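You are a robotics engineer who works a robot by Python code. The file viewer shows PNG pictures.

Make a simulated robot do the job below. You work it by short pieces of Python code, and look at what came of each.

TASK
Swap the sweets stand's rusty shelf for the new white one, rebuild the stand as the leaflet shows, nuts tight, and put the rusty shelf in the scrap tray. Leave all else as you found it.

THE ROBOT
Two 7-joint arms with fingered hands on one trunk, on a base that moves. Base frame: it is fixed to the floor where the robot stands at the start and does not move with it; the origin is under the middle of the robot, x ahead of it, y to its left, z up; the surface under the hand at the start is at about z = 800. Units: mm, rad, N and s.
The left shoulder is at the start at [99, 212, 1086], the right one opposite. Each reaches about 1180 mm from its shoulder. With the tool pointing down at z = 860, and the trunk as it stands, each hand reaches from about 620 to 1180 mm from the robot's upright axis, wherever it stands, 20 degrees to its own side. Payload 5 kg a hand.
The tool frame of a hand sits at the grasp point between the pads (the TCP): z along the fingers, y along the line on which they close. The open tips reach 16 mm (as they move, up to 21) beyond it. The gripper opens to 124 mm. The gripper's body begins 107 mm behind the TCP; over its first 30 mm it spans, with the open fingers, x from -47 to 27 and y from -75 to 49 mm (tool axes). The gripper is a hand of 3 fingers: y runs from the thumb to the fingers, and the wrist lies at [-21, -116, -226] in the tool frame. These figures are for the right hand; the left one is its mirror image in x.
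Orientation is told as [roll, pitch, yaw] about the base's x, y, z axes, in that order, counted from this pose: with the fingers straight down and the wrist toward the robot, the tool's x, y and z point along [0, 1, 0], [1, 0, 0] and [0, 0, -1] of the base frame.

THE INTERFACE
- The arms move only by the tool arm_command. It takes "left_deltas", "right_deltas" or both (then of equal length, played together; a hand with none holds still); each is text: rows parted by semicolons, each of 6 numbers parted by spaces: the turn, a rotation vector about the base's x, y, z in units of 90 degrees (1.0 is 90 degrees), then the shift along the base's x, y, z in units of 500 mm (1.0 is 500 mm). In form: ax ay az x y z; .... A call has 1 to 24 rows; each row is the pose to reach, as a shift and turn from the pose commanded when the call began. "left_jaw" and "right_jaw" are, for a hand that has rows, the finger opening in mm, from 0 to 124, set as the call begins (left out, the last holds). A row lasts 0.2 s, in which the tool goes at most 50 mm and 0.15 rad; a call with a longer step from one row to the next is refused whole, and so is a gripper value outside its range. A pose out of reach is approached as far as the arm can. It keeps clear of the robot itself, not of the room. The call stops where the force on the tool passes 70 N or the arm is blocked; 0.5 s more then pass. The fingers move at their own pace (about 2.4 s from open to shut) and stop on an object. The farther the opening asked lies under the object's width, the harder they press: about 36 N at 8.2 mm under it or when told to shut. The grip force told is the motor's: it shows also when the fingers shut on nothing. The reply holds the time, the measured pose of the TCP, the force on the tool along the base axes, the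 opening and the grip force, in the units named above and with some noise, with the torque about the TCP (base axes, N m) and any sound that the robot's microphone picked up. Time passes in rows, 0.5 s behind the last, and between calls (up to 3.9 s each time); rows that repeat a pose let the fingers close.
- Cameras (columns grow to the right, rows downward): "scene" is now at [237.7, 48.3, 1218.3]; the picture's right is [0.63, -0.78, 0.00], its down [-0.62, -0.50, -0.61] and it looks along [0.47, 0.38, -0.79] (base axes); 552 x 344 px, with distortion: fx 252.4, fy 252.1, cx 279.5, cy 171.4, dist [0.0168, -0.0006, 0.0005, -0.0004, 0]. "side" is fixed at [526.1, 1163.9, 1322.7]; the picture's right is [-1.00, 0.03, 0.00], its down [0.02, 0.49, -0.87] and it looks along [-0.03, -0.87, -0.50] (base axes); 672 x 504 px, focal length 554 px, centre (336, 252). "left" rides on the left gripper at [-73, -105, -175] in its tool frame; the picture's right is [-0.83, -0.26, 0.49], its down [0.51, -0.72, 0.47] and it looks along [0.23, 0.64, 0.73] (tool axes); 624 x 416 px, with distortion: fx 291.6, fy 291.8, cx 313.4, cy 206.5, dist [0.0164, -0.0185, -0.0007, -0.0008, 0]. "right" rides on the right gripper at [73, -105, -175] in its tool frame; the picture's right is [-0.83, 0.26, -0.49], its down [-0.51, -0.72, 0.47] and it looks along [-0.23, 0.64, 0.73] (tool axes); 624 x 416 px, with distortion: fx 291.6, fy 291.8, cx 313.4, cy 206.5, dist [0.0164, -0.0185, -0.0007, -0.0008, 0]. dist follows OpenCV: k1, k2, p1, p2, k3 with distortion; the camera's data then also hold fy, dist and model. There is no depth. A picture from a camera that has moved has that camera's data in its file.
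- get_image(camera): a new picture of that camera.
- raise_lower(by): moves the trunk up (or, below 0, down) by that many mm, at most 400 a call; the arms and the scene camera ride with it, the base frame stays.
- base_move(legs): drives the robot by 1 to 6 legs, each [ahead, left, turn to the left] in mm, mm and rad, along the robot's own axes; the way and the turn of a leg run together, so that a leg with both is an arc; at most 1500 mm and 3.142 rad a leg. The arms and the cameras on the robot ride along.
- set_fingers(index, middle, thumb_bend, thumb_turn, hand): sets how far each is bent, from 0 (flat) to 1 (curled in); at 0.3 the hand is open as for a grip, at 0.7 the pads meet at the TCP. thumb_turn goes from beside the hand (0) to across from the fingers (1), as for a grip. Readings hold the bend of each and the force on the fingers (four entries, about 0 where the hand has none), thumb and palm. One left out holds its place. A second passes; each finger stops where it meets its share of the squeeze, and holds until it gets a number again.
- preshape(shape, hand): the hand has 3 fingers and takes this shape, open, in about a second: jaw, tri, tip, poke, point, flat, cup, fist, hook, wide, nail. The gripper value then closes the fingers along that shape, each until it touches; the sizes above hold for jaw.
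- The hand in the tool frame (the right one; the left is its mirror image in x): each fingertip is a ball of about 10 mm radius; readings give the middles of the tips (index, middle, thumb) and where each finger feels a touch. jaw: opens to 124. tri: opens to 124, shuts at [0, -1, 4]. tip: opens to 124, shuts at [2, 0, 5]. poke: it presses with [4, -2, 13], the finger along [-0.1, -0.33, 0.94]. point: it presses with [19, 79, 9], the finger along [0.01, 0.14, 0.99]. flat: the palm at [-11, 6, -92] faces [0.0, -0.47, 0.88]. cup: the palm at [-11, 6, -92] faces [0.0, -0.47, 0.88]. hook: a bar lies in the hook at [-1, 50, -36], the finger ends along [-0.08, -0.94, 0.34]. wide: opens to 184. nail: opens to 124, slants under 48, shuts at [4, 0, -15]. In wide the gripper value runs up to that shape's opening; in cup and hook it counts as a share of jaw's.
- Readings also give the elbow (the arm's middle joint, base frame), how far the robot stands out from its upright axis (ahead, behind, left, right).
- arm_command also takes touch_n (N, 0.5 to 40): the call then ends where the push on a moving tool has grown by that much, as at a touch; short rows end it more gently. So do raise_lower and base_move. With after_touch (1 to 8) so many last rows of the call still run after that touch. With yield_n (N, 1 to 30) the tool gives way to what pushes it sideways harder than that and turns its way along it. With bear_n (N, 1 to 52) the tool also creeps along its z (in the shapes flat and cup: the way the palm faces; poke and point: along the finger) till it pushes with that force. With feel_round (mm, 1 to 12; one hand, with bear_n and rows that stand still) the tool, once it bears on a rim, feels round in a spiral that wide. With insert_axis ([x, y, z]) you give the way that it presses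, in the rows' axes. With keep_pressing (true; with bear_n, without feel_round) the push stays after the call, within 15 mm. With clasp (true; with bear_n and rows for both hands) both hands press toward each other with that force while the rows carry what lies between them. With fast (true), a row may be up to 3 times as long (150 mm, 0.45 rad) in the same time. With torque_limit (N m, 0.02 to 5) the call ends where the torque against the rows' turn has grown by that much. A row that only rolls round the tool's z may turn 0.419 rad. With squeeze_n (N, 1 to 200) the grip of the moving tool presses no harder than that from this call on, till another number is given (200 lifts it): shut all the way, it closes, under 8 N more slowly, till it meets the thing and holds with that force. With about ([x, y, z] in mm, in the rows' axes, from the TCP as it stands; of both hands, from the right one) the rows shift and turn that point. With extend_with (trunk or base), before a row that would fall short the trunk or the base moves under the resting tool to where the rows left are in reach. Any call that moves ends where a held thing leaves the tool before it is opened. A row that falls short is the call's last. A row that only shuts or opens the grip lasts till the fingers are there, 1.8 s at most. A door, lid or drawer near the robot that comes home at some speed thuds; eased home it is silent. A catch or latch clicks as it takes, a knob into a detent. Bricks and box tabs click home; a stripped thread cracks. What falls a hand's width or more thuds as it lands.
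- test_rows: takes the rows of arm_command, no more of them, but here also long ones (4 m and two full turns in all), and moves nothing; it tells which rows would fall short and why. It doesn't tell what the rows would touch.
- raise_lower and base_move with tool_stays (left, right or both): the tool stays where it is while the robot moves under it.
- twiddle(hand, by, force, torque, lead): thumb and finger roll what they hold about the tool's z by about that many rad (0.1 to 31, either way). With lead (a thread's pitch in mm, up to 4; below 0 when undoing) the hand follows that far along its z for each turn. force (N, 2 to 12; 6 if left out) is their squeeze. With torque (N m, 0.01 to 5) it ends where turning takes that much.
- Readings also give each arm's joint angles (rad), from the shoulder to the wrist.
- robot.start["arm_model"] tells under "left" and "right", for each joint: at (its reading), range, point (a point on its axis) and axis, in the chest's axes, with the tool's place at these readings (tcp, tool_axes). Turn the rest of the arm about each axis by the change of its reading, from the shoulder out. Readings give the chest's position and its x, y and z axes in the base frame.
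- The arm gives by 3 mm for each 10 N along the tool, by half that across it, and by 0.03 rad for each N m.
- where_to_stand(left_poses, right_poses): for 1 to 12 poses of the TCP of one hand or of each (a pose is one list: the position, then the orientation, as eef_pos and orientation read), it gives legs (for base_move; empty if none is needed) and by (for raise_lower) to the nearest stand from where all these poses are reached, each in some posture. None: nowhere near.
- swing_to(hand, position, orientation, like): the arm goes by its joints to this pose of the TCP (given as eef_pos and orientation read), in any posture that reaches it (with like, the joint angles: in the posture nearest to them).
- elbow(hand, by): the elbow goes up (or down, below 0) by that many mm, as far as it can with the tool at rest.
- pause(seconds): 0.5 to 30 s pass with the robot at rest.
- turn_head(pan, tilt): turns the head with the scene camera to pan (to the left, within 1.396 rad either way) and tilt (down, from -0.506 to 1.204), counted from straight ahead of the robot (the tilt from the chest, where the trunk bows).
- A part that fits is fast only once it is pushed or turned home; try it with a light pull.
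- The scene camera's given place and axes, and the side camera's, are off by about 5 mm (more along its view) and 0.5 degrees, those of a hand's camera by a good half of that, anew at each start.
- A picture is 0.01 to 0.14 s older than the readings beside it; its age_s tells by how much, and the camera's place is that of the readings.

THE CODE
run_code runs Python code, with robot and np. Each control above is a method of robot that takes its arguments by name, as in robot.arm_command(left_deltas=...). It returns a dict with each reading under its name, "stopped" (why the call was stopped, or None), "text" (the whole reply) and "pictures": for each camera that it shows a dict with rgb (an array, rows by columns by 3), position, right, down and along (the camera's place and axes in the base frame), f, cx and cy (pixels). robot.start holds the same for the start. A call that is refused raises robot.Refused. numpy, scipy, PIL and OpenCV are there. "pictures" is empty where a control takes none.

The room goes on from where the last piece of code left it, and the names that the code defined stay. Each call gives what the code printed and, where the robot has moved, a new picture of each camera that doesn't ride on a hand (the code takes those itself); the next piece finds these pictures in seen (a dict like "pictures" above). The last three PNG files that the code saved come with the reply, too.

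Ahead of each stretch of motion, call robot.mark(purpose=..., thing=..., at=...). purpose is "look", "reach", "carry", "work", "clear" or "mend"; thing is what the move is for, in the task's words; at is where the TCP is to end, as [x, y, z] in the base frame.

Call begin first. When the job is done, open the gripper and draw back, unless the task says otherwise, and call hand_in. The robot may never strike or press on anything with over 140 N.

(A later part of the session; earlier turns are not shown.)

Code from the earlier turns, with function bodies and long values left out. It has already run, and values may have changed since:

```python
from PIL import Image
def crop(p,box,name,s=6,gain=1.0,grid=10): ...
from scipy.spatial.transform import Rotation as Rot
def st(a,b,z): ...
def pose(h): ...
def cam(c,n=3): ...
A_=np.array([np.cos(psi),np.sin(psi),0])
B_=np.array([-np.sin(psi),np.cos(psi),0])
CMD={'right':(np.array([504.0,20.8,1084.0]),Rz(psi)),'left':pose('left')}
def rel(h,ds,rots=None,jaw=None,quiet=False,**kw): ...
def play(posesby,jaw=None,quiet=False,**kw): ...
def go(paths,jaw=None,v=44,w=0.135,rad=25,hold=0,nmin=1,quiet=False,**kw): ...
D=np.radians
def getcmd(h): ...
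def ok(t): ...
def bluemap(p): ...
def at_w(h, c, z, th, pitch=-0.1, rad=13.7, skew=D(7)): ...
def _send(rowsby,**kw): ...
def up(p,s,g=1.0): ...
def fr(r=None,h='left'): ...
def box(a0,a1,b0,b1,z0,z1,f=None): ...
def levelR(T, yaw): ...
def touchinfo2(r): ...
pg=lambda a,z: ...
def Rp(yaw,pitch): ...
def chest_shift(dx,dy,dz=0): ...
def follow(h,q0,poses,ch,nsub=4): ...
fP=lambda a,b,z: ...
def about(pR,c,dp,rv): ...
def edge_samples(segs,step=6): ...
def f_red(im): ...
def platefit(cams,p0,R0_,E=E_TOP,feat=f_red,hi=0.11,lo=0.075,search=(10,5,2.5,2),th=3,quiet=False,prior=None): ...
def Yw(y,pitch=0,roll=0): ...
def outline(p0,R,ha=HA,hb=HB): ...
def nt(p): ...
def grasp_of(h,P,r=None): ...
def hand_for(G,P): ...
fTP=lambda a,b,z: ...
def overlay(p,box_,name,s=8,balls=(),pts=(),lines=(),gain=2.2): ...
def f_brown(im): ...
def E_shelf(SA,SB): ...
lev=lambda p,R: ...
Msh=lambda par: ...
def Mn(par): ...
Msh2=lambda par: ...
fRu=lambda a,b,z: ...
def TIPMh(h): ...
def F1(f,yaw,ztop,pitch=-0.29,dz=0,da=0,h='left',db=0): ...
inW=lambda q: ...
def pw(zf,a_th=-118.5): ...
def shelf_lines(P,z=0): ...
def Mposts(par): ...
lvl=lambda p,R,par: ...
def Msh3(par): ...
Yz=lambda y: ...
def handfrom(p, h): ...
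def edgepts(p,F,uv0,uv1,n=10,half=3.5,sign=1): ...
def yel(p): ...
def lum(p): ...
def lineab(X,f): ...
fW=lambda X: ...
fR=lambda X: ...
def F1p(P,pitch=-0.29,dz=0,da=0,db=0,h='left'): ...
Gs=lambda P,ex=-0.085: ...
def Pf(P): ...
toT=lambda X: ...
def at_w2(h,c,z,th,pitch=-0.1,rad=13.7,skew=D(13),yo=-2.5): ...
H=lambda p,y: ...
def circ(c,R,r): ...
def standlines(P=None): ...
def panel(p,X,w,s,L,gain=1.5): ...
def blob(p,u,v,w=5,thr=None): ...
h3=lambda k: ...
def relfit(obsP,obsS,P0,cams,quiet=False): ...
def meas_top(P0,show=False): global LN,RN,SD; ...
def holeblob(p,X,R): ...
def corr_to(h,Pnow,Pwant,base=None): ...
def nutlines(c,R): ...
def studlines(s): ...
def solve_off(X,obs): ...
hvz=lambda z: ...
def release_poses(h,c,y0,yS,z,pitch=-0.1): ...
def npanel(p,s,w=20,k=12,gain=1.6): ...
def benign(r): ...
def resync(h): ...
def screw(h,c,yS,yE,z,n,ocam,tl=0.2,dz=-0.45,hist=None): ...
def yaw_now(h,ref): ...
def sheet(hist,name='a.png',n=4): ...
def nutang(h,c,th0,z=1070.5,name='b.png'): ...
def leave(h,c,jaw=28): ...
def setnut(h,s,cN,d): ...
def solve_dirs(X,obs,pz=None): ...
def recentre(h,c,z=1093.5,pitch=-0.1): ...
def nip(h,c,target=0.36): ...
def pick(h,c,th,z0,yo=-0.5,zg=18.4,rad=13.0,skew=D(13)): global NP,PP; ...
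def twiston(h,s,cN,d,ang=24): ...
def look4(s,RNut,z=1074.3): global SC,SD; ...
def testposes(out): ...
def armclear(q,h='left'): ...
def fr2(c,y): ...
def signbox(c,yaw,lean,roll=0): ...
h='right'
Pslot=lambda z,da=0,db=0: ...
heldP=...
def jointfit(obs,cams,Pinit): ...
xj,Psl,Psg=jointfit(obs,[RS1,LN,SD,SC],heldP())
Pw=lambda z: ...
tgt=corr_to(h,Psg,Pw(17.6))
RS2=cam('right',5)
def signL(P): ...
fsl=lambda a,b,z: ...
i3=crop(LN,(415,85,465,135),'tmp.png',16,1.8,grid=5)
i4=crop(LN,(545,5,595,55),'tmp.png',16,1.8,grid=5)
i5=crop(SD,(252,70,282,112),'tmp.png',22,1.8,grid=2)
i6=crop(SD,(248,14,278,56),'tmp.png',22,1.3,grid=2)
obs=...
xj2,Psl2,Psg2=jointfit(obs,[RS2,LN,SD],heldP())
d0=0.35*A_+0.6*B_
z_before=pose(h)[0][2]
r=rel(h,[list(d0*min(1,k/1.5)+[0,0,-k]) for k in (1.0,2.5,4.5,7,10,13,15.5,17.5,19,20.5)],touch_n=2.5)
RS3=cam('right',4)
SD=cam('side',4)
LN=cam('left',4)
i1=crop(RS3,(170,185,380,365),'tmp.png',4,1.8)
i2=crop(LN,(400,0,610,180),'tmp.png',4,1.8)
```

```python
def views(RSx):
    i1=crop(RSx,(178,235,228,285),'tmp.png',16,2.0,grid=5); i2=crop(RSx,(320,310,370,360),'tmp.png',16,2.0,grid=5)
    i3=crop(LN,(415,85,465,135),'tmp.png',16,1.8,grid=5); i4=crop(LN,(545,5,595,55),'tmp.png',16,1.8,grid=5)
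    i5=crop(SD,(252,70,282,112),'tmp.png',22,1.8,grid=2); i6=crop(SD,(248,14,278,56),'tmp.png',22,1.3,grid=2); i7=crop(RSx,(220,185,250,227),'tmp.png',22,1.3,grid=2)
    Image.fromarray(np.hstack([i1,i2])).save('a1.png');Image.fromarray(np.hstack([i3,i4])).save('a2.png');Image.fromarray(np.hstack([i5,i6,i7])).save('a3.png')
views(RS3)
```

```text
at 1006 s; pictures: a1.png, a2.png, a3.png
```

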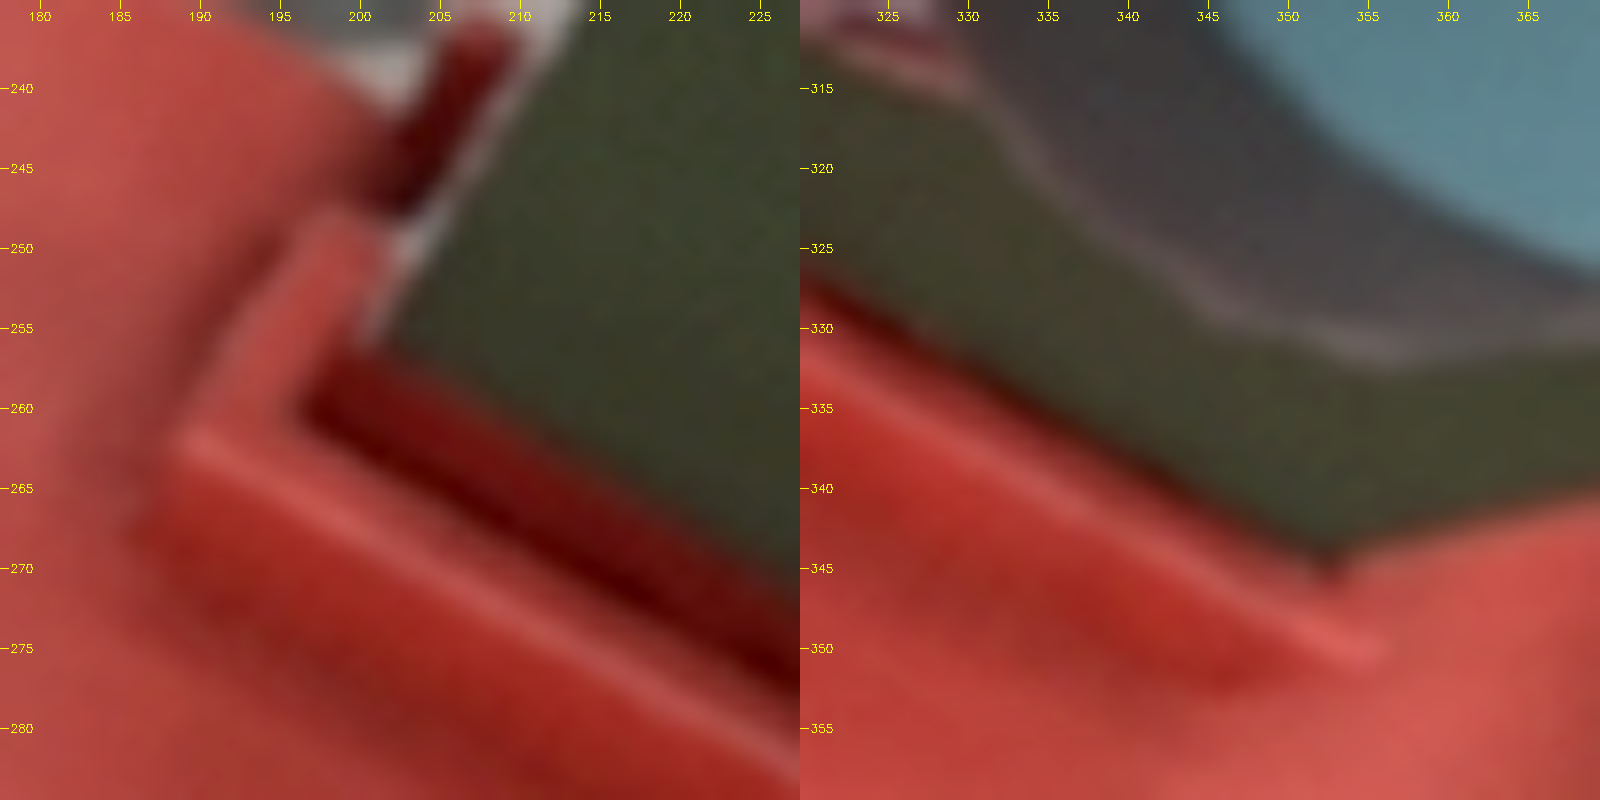

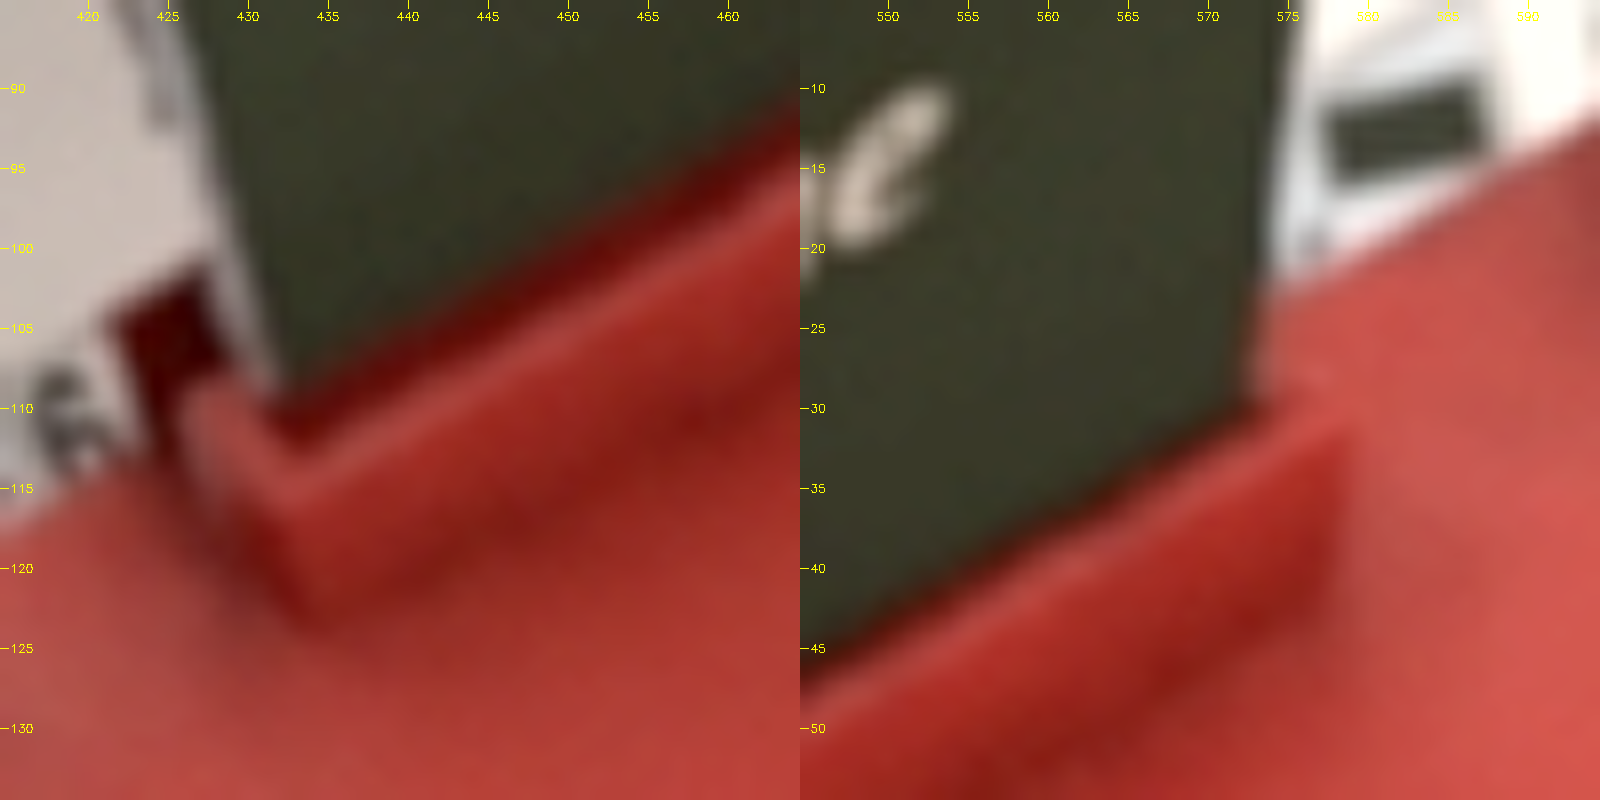

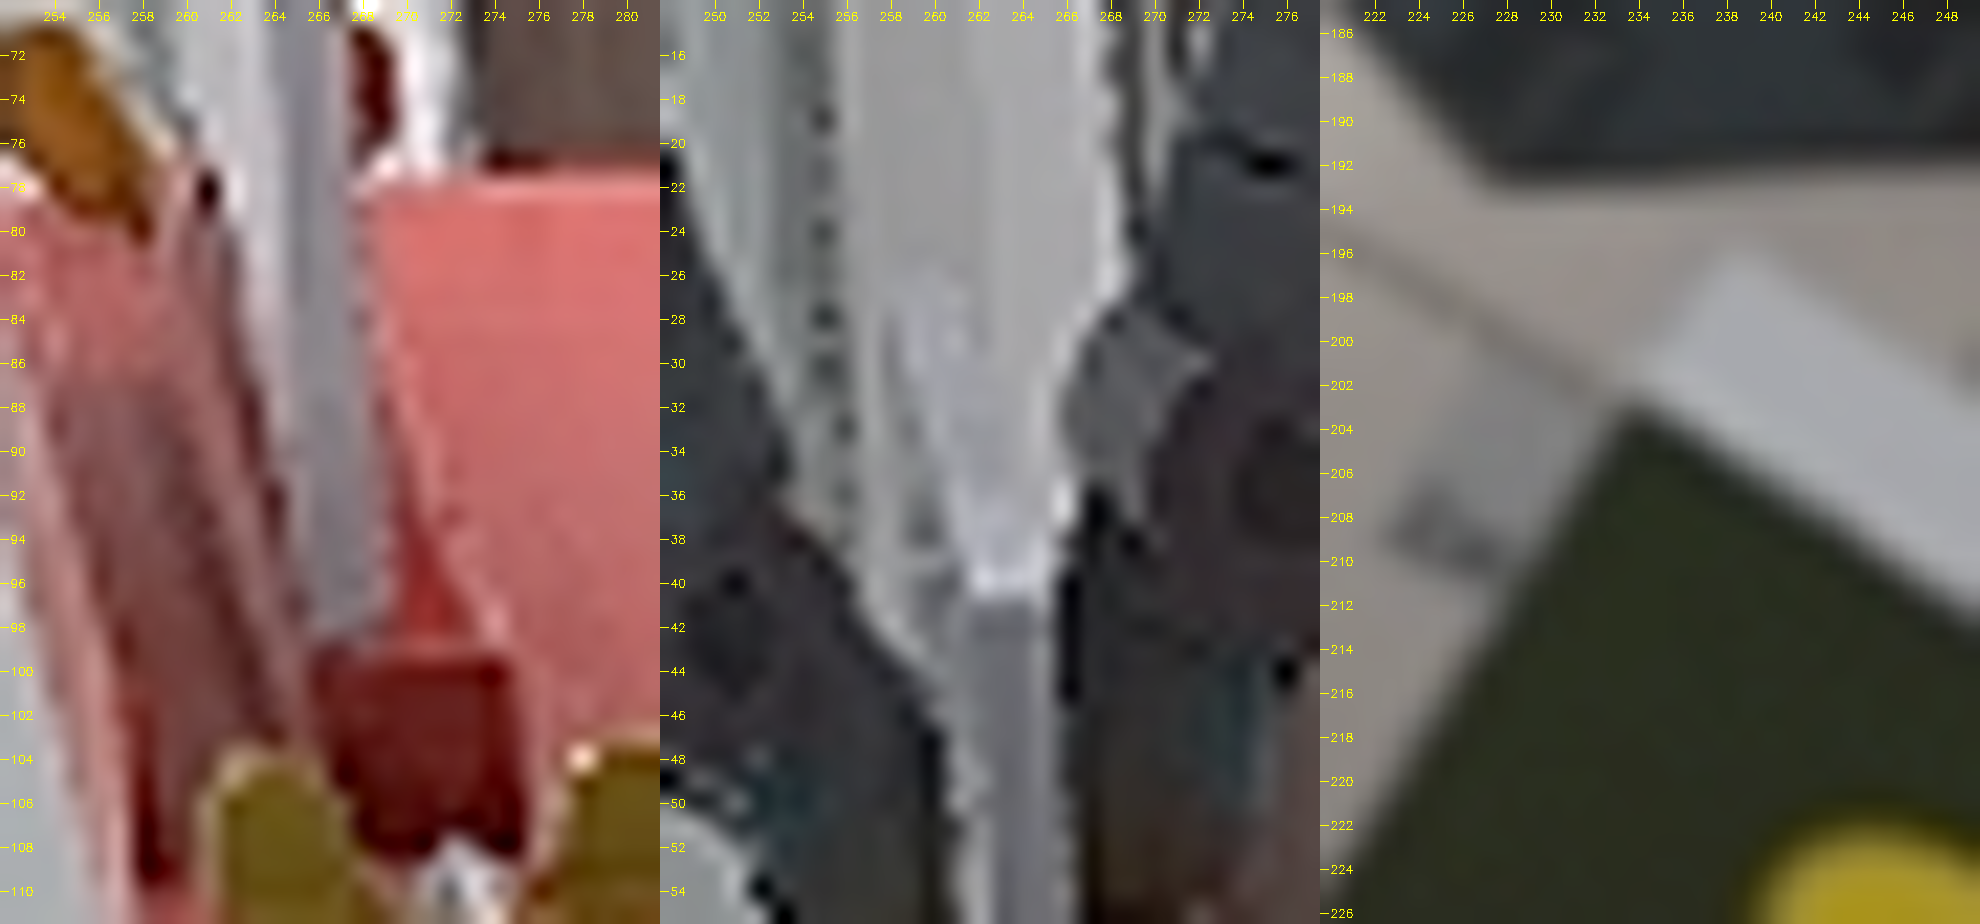

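```python
obs=[(0,'iFL',195.3,261.3,.4),(0,'oFL',188,262.5,.6),(0,'oBL',197,247,.9),(0,'oFR',356,351,.8),(0,'oFL0',185,268.5,1.),
(0,'BL',200.5,256.3,.4),(0,'BR',353.0,345.2,.4),(0,'TL',233.5,202.5,.5),(0,'TLb',238.3,195.7,.5),
(1,'iFL',432.8,112.8,.4),(1,'oFL',432.3,116.2,.6),(1,'oBL',425.5,109.5,.7),(1,'oFR',579.5,30.8,.6),(1,'iFR',574.3,30.,.6),(1,'oFL0',434.3,124.,.8),
(1,'BL',432.4,109.8,.4),(1,'BR',572.6,30.0,.4),
(2,'oFL',275.,99.2,.35),(2,'oBL',265.2,99.6,.35),(2,'iBR',260.6,77.4,.35),
(2,'BL',269.3,98.2,.3),(2,'BLb',265.5,98.3,.3),(2,'TL',265.3,40.8,.3),(2,'TLb',261.6,40.8,.3),(2,'TR',261,25.7,.6),(2,'TRb',257.6,25.7,.6)]
xj3,Psl3,Psg3=jointfit(obs,[RS3,LN,SD],heldP())
for e in (80,-80): print(e,Psl3[1].T@(Psg3[0]+Psg3[1]@[0,e,0]-Psl3[0]))
```

```text
dims [ 7.7  4.  84.7 81.  15.3 79.7 89.5  3.1] slot [-1.38  0.56  0.52] cam [ 0.9  0.2  1.   0.  -0.6 -0. ]
res [-0.  -0.8  1.1  0.1  2.3  0.4 -1.3  0.4  0.1  0.4  0.2  0.5 -1.1 -0.8
 -0.1 -0.1 -0.1  0.3  0.2  0.5 -1.3  0.3  0.2 -0.1  0.8 -1.5 -0.5  0.9
 -0.5  1.  -1.  -0.7  1.2 -0.3 -0.   0.1  0.9  0.4 -0.6 -0.5  0.  -0.
  0.3  0.3  0.2 -0.3 -0.6  0.2  0.1 -0.1  0.1  0.1]
sign rel slot [ 1.52 -0.26 16.47] [-0.27  0.32 -1.85] sd [0.99 0.72 0.89 0.36 0.41 0.32]
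80 [ 4.10430194 79.69564596 16.09418275]
-80 [ -1.05883553 -80.2192834   16.8407603 ]
at 1006 s; pictures: none, as the robot has not moved
```

```python
Psl=(0.5*(Psl3[0]+Psl2[0]),Psl3[1]); Psl=Psl3
def Pcorner(z,roll,da=0,db=0):
    R=Psl[1]@Rot.from_rotvec([roll,0,0]).as_matrix(); c=Psl[0]+Psl[1]@np.array([da,-79.9+db,z]); return (c+R@np.array([0,79.8,0]),R)
GS=grasp_of('right',Psg3); base3=(CMD[h][0].copy(),CMD[h][1].copy())
robot.mark(purpose='mend',thing='sign',at=[float(x) for x in hand_for(GS,Pw(0))[0].round(1)])
t1=corr_to(h,Psg3,Pcorner(17.0,D(2.2),da=-0.2))
mid=(0.7*base3[0]+0.3*t1[0]+[0,0,1.0],Rot.from_rotvec(0.4*Rot.from_matrix(t1[1]@base3[1].T).as_rotvec()).as_matrix()@base3[1])
r=play({h:[mid,t1,t1]})
RS4=cam('right',4); SD=cam('side',4); LN=cam('left',4); views(RS4)
P=heldP(); print([ (Psl[1].T@(P[0]+P[1]@[0,e,0]-Psl[0])).round(1) for e in (79.8,-79.8)])
```

```text
t 1006.8 stopped: None
right pos [609.2, 165.6, 1158.9] ori [0.04, -0.028, 0.22] err [ 0.4 -0.2  1.1] [ 0.001 -0.003  0.008] F [-0.6, 0.2, -1.1] M [0.01, -0.02, 0.01] w 1.8 gf 15.6 q [2.372, 0.19, -1.859, 1.719, 1.264, -1.15, 1.497]
[array([-0.9, 79.4, 23.7]), array([  0.3, -80.1,  17.5])]
at 1007 s; pictures: scene, side, a1.png, a2.png, a3.png
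```

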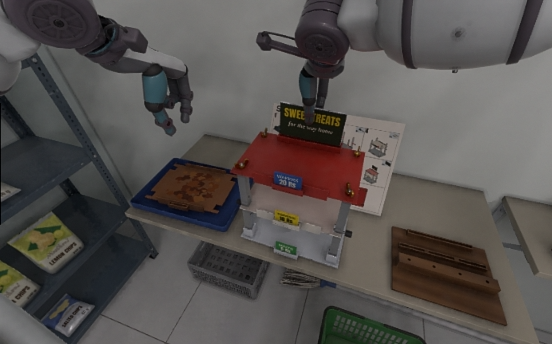

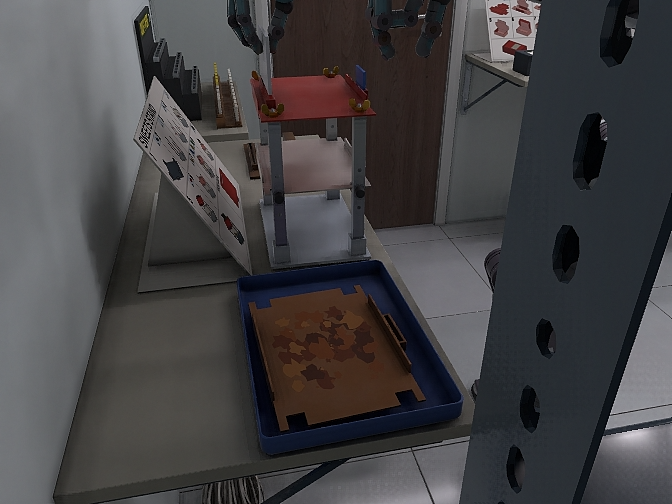

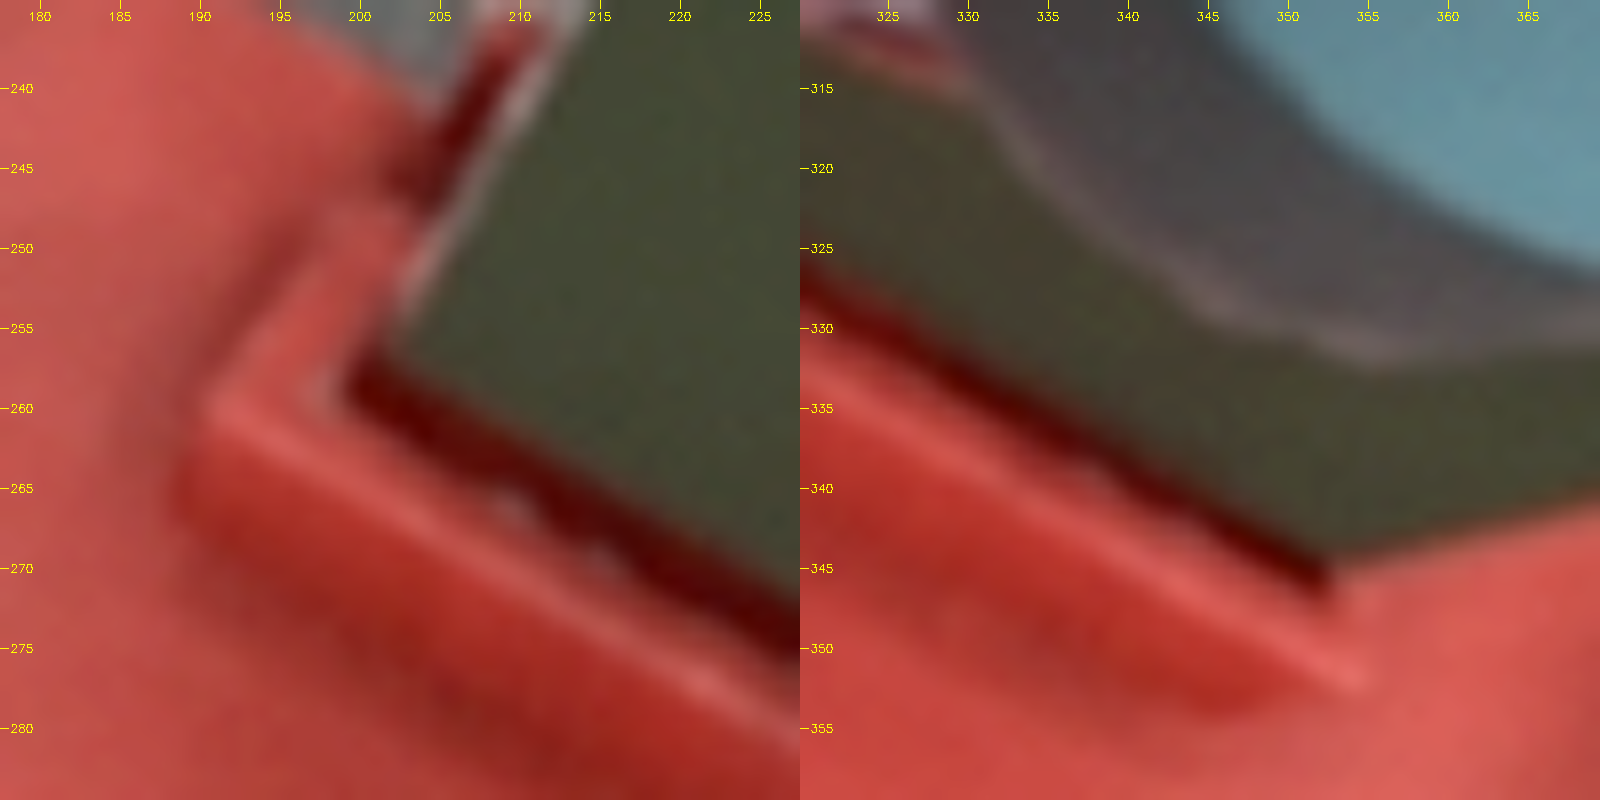

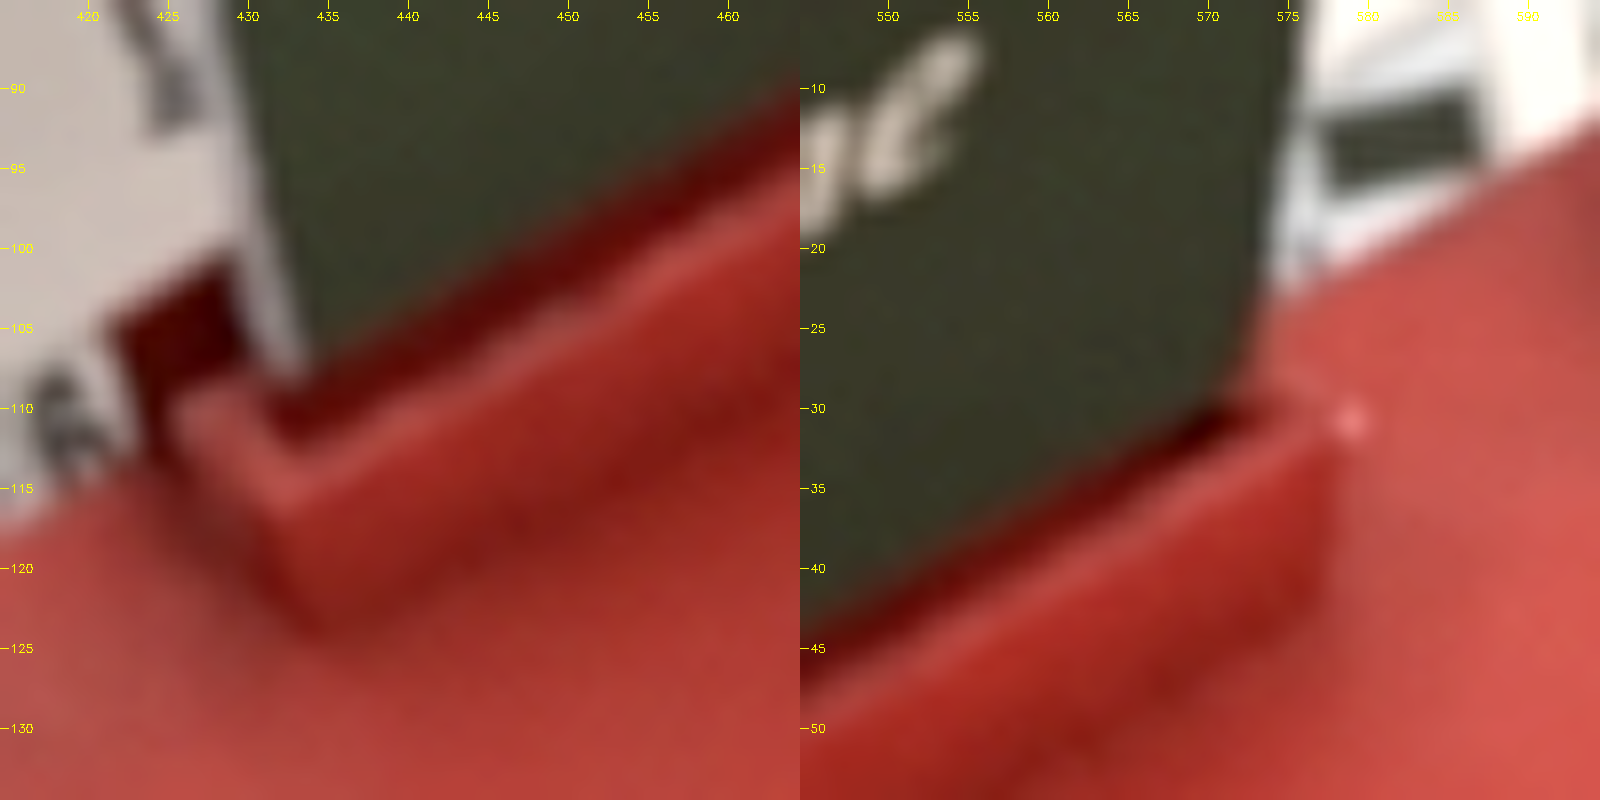

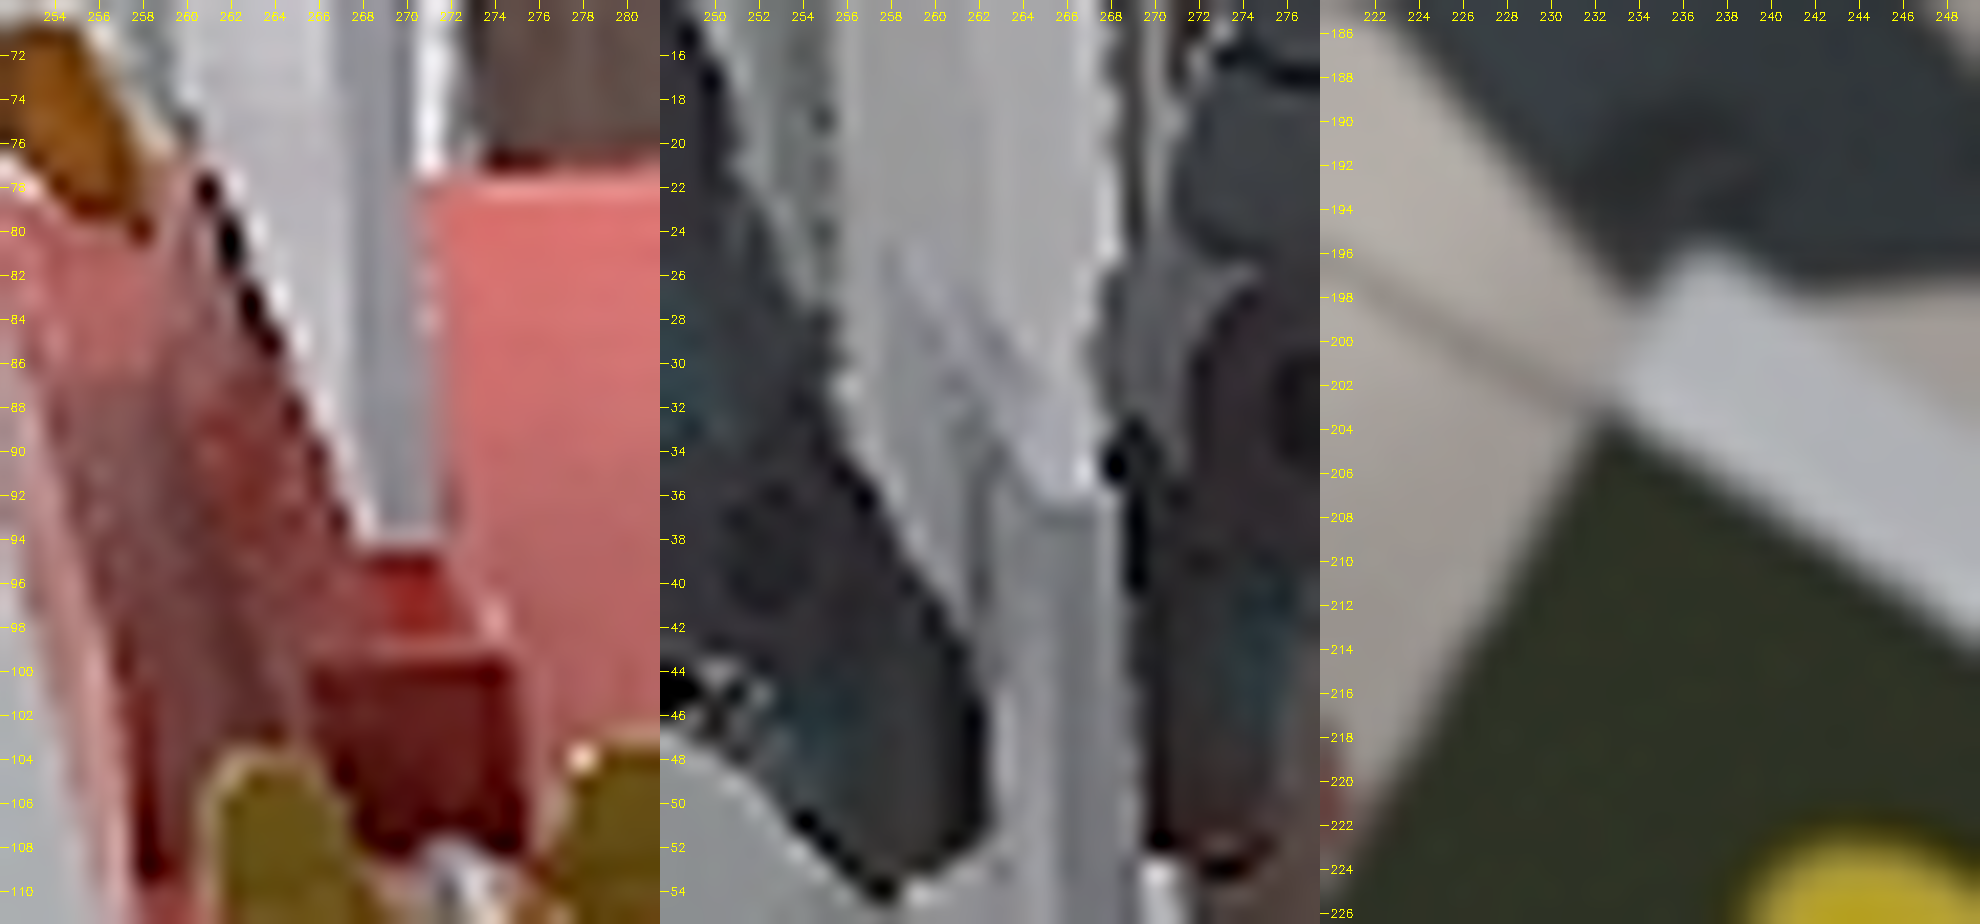

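```python
zb=pose(h)[0][2]
ps=[corr_to(h,Psg3,Pcorner(z,D(ro),da=-0.2),base3) for z,ro in ((16,2.2),(14.5,2.2),(12.8,2.2),(11,2.1),(9.5,1.7),(8,1.2),(6.5,.7),(4.5,.3),(2.5,.1),(1,0.),(-0.5,0),(-2,0),(-3.5,0))]
robot.mark(purpose='carry',thing='sign',at=[float(x) for x in hand_for(GS,Pw(0))[0].round(1)])
r=play({h:ps},touch_n=2.5)
if r['stopped']: resync(h)
P=heldP(); print('down',zb-pose(h)[0][2],[ (Psl[1].T@(P[0]+P[1]@[0,e,0]-Psl[0])).round(1) for e in (79.8,-79.8)])
RS5=cam('right',4); SD=cam('side',4); LN=cam('left',4); views(RS5)
```

```text
t 1008.3 stopped: stopped in row 5 (right hand): the force on the tool changed by as much as was asked; the commanded pose now lies on the row's line, as far along as the tool got
right pos [609.1, 165.2, 1155.7] ori [0.038, -0.026, 0.217] err [-0.   0.2  0.2] [0. 0. 0.] F [-0.3, 1.1, 0.6] M [-0.01, -0.03, -0.03] w 1.9 gf 15.5 q [2.365, 0.192, -1.859, 1.723, 1.257, -1.15, 1.501]
down 3.2000000000000455 [array([-1. , 78.8, 20.3]), array([ -0.2, -80.7,  14.5])]
at 1008 s; pictures: scene, side, a1.png, a2.png, a3.png
```

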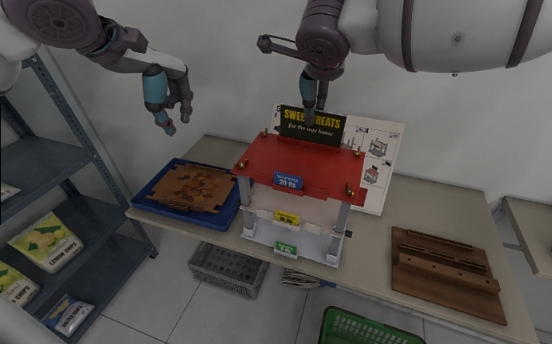

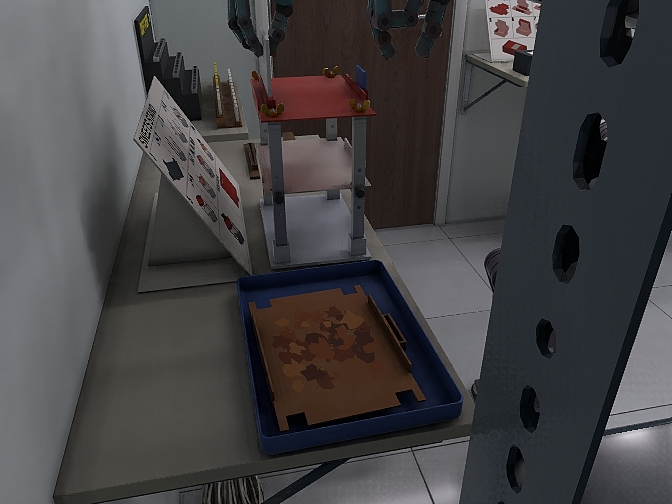

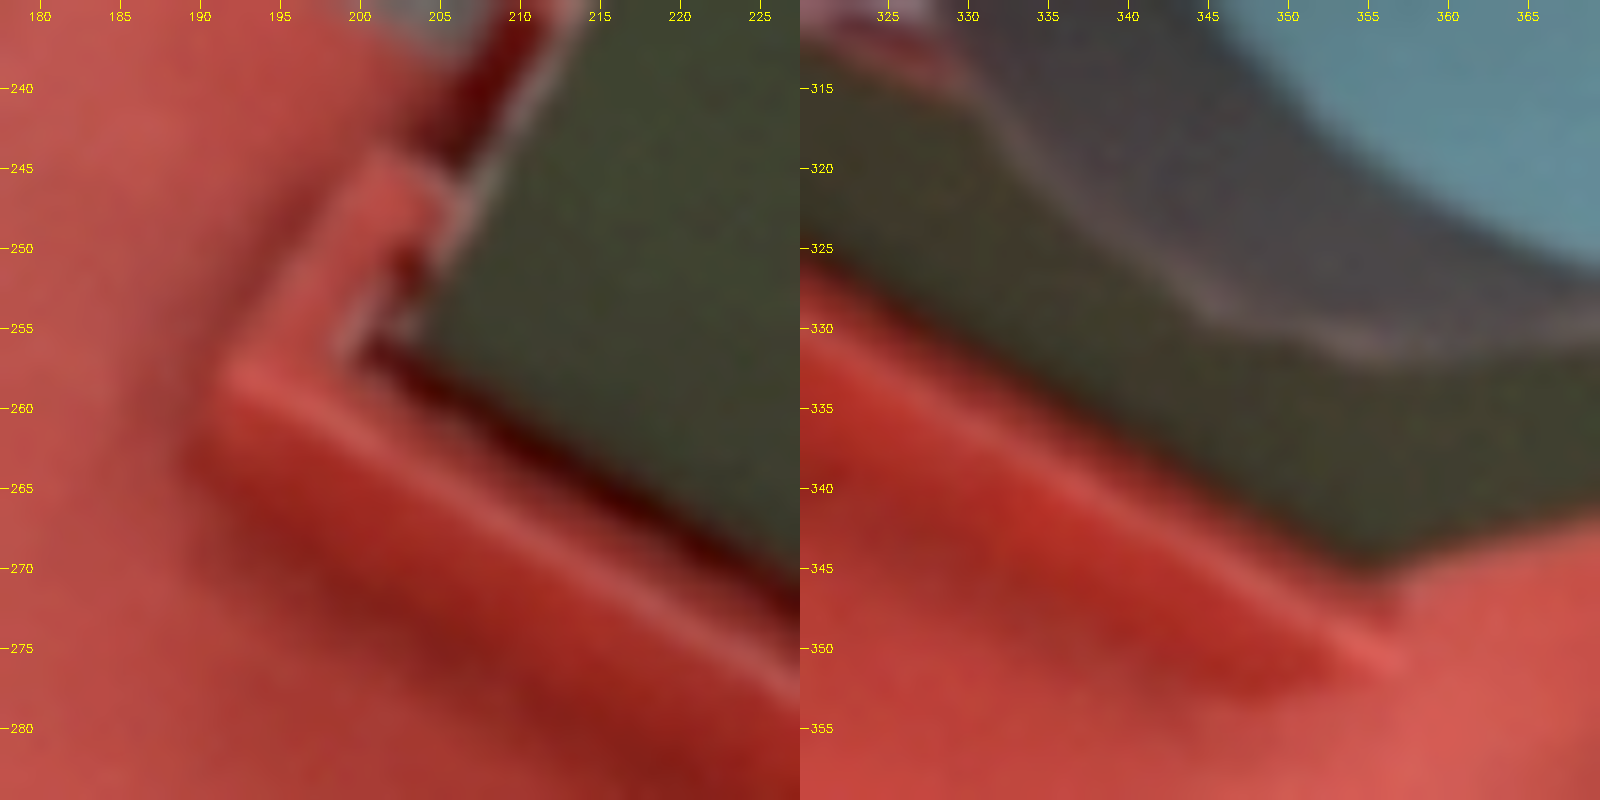

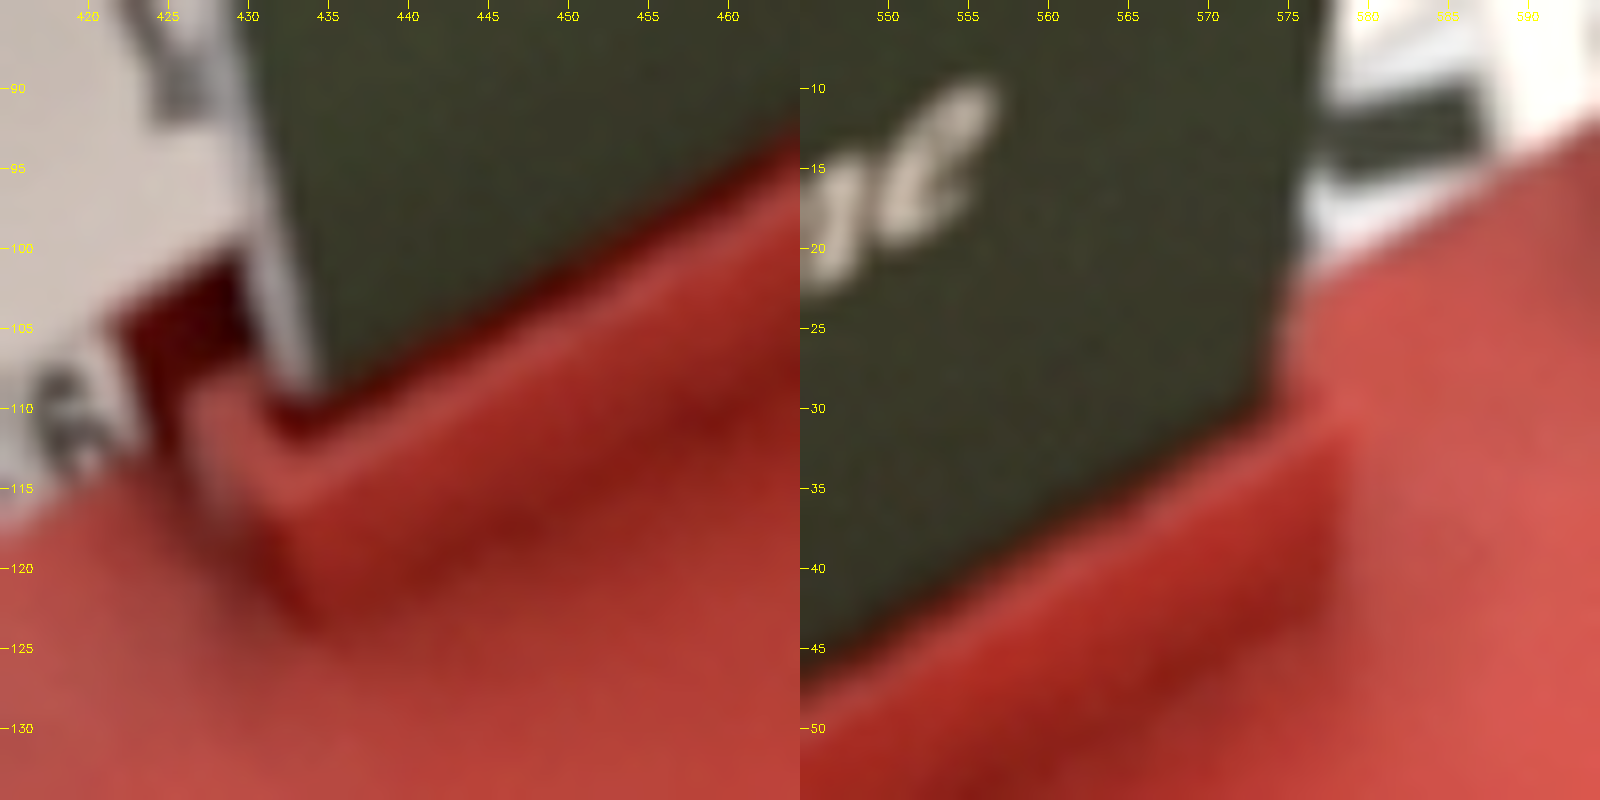

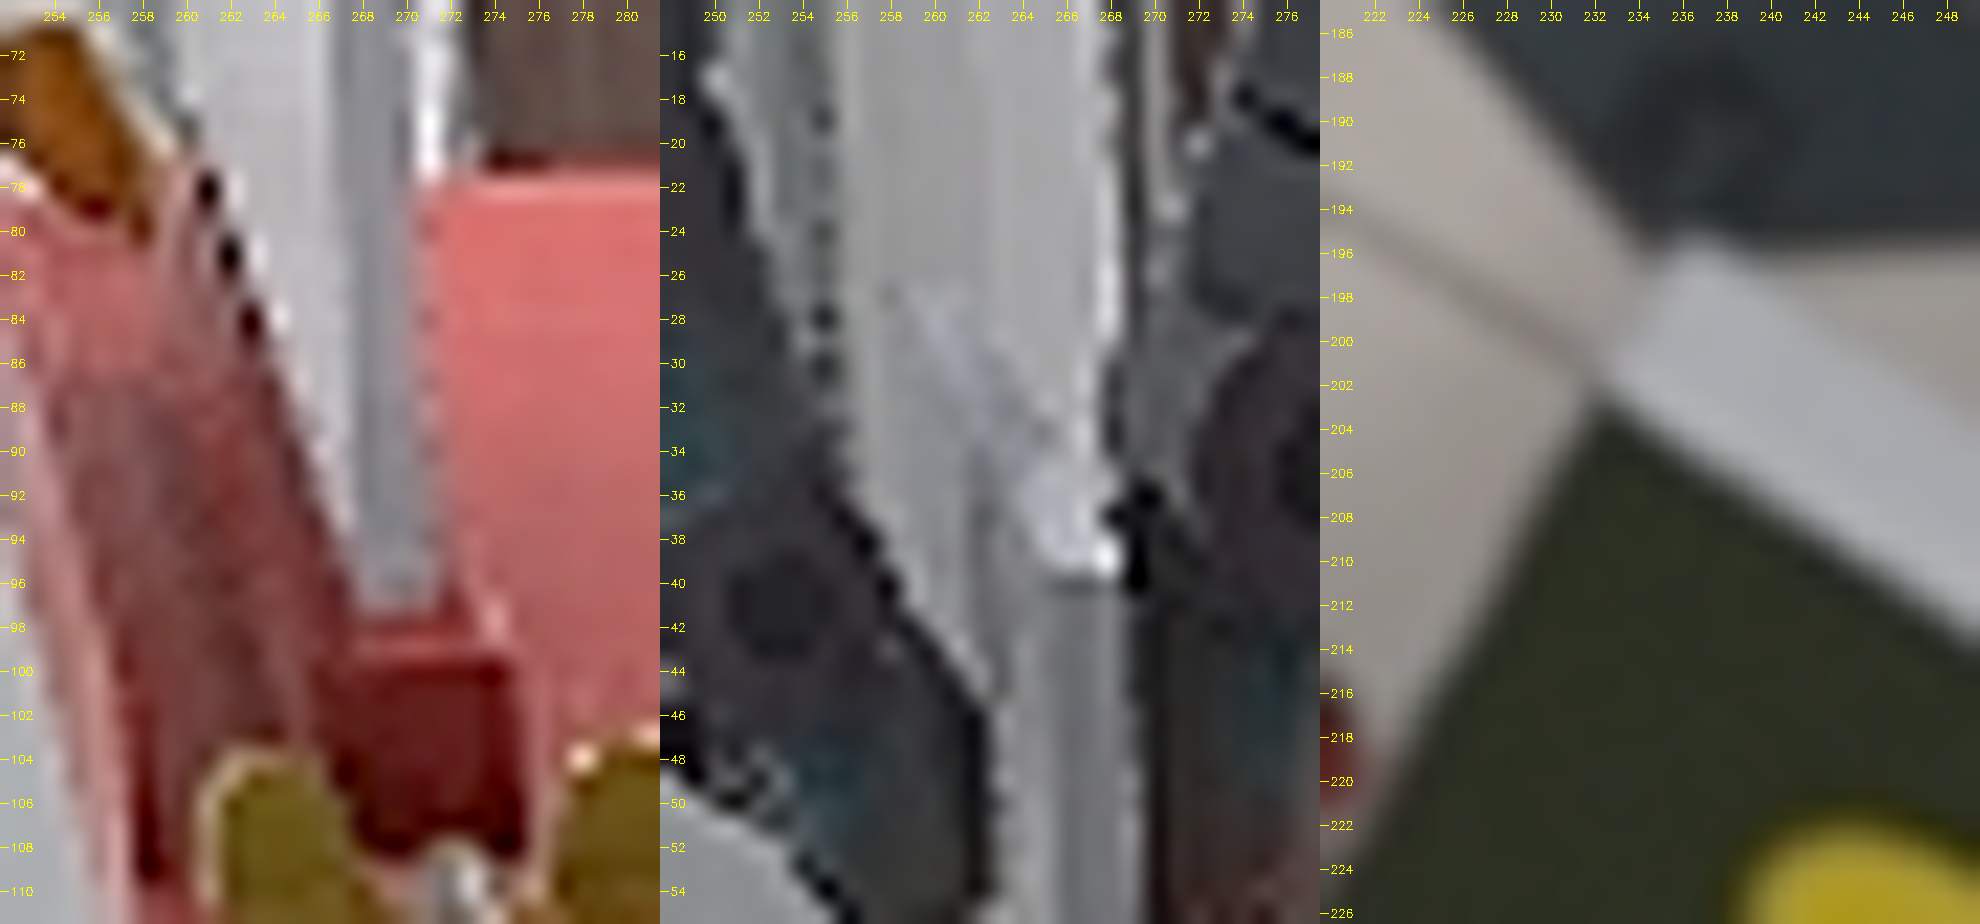

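```python
Pn=heldP(); base5=(CMD[h][0].copy(),CMD[h][1].copy())
cR=Pn[0]+Pn[1]@[0,-79.8,0]
def stepP(da,db,dz,droll,dyaw):
    dR=Psl[1]@Rot.from_rotvec([D(droll),0,D(dyaw)]).as_matrix()@Psl[1].T
    return (cR+Psl[1]@np.array([da,db,dz])+dR@(base5[0]-cR),dR@base5[1])
seq=[(.5,.7,.6,0,.2),(.9,1.3,.4,0,.35),(.9,1.3,-.8,0,.35),(.9,1.3,-2.2,0,.35),(.9,1.3,-3.8,-.1,.35),(.9,1.2,-5.5,-.4,.35),(.9,1.1,-7,-.7,.35),(.9,1.,-9,-1.,.35),(.9,1.,-11,-1.2,.35),(.9,1.,-13,-1.3,.35),(.9,1.,-14.5,-1.3,.35),(.9,1.,-16,-1.3,.35),(.9,1.,-17.5,-1.3,.35),(.9,1.,-19,-1.3,.35)]
zb=pose(h)[0][2]
r=play({h:[stepP(*s_) for s_ in seq]},touch_n=2.5)
if r['stopped']: resync(h)
P=heldP(); print('down',zb-pose(h)[0][2],[ (Psl[1].T@(P[0]+P[1]@[0,e,0]-Psl[0])).round(1) for e in (79.8,-79.8)])
RS6=cam('right',4); SD=cam('side',4); LN=cam('left',4); views(RS6)
```

```text
t 1010.1 stopped: stopped in row 6 (right hand): the force on the tool changed by as much as was asked; the commanded pose now lies on the row's line, as far along as the tool got
right pos [609.7, 167.1, 1151.5] ori [0.038, -0.026, 0.219] err [-0.1  0.1  0.2] [0. 0. 0.] F [-0.7, 0.4, 0.8] M [-0.03, 0.0, 0.03] w 2.7 gf 15.8 q [2.36, 0.188, -1.859, 1.717, 1.253, -1.152, 1.501]
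down 4.2000000000000455 [array([-0.3, 80.6, 16.1]), array([  0.8, -78.9,  10.3])]
at 1010 s; pictures: scene, side, a1.png, a2.png, a3.png
```

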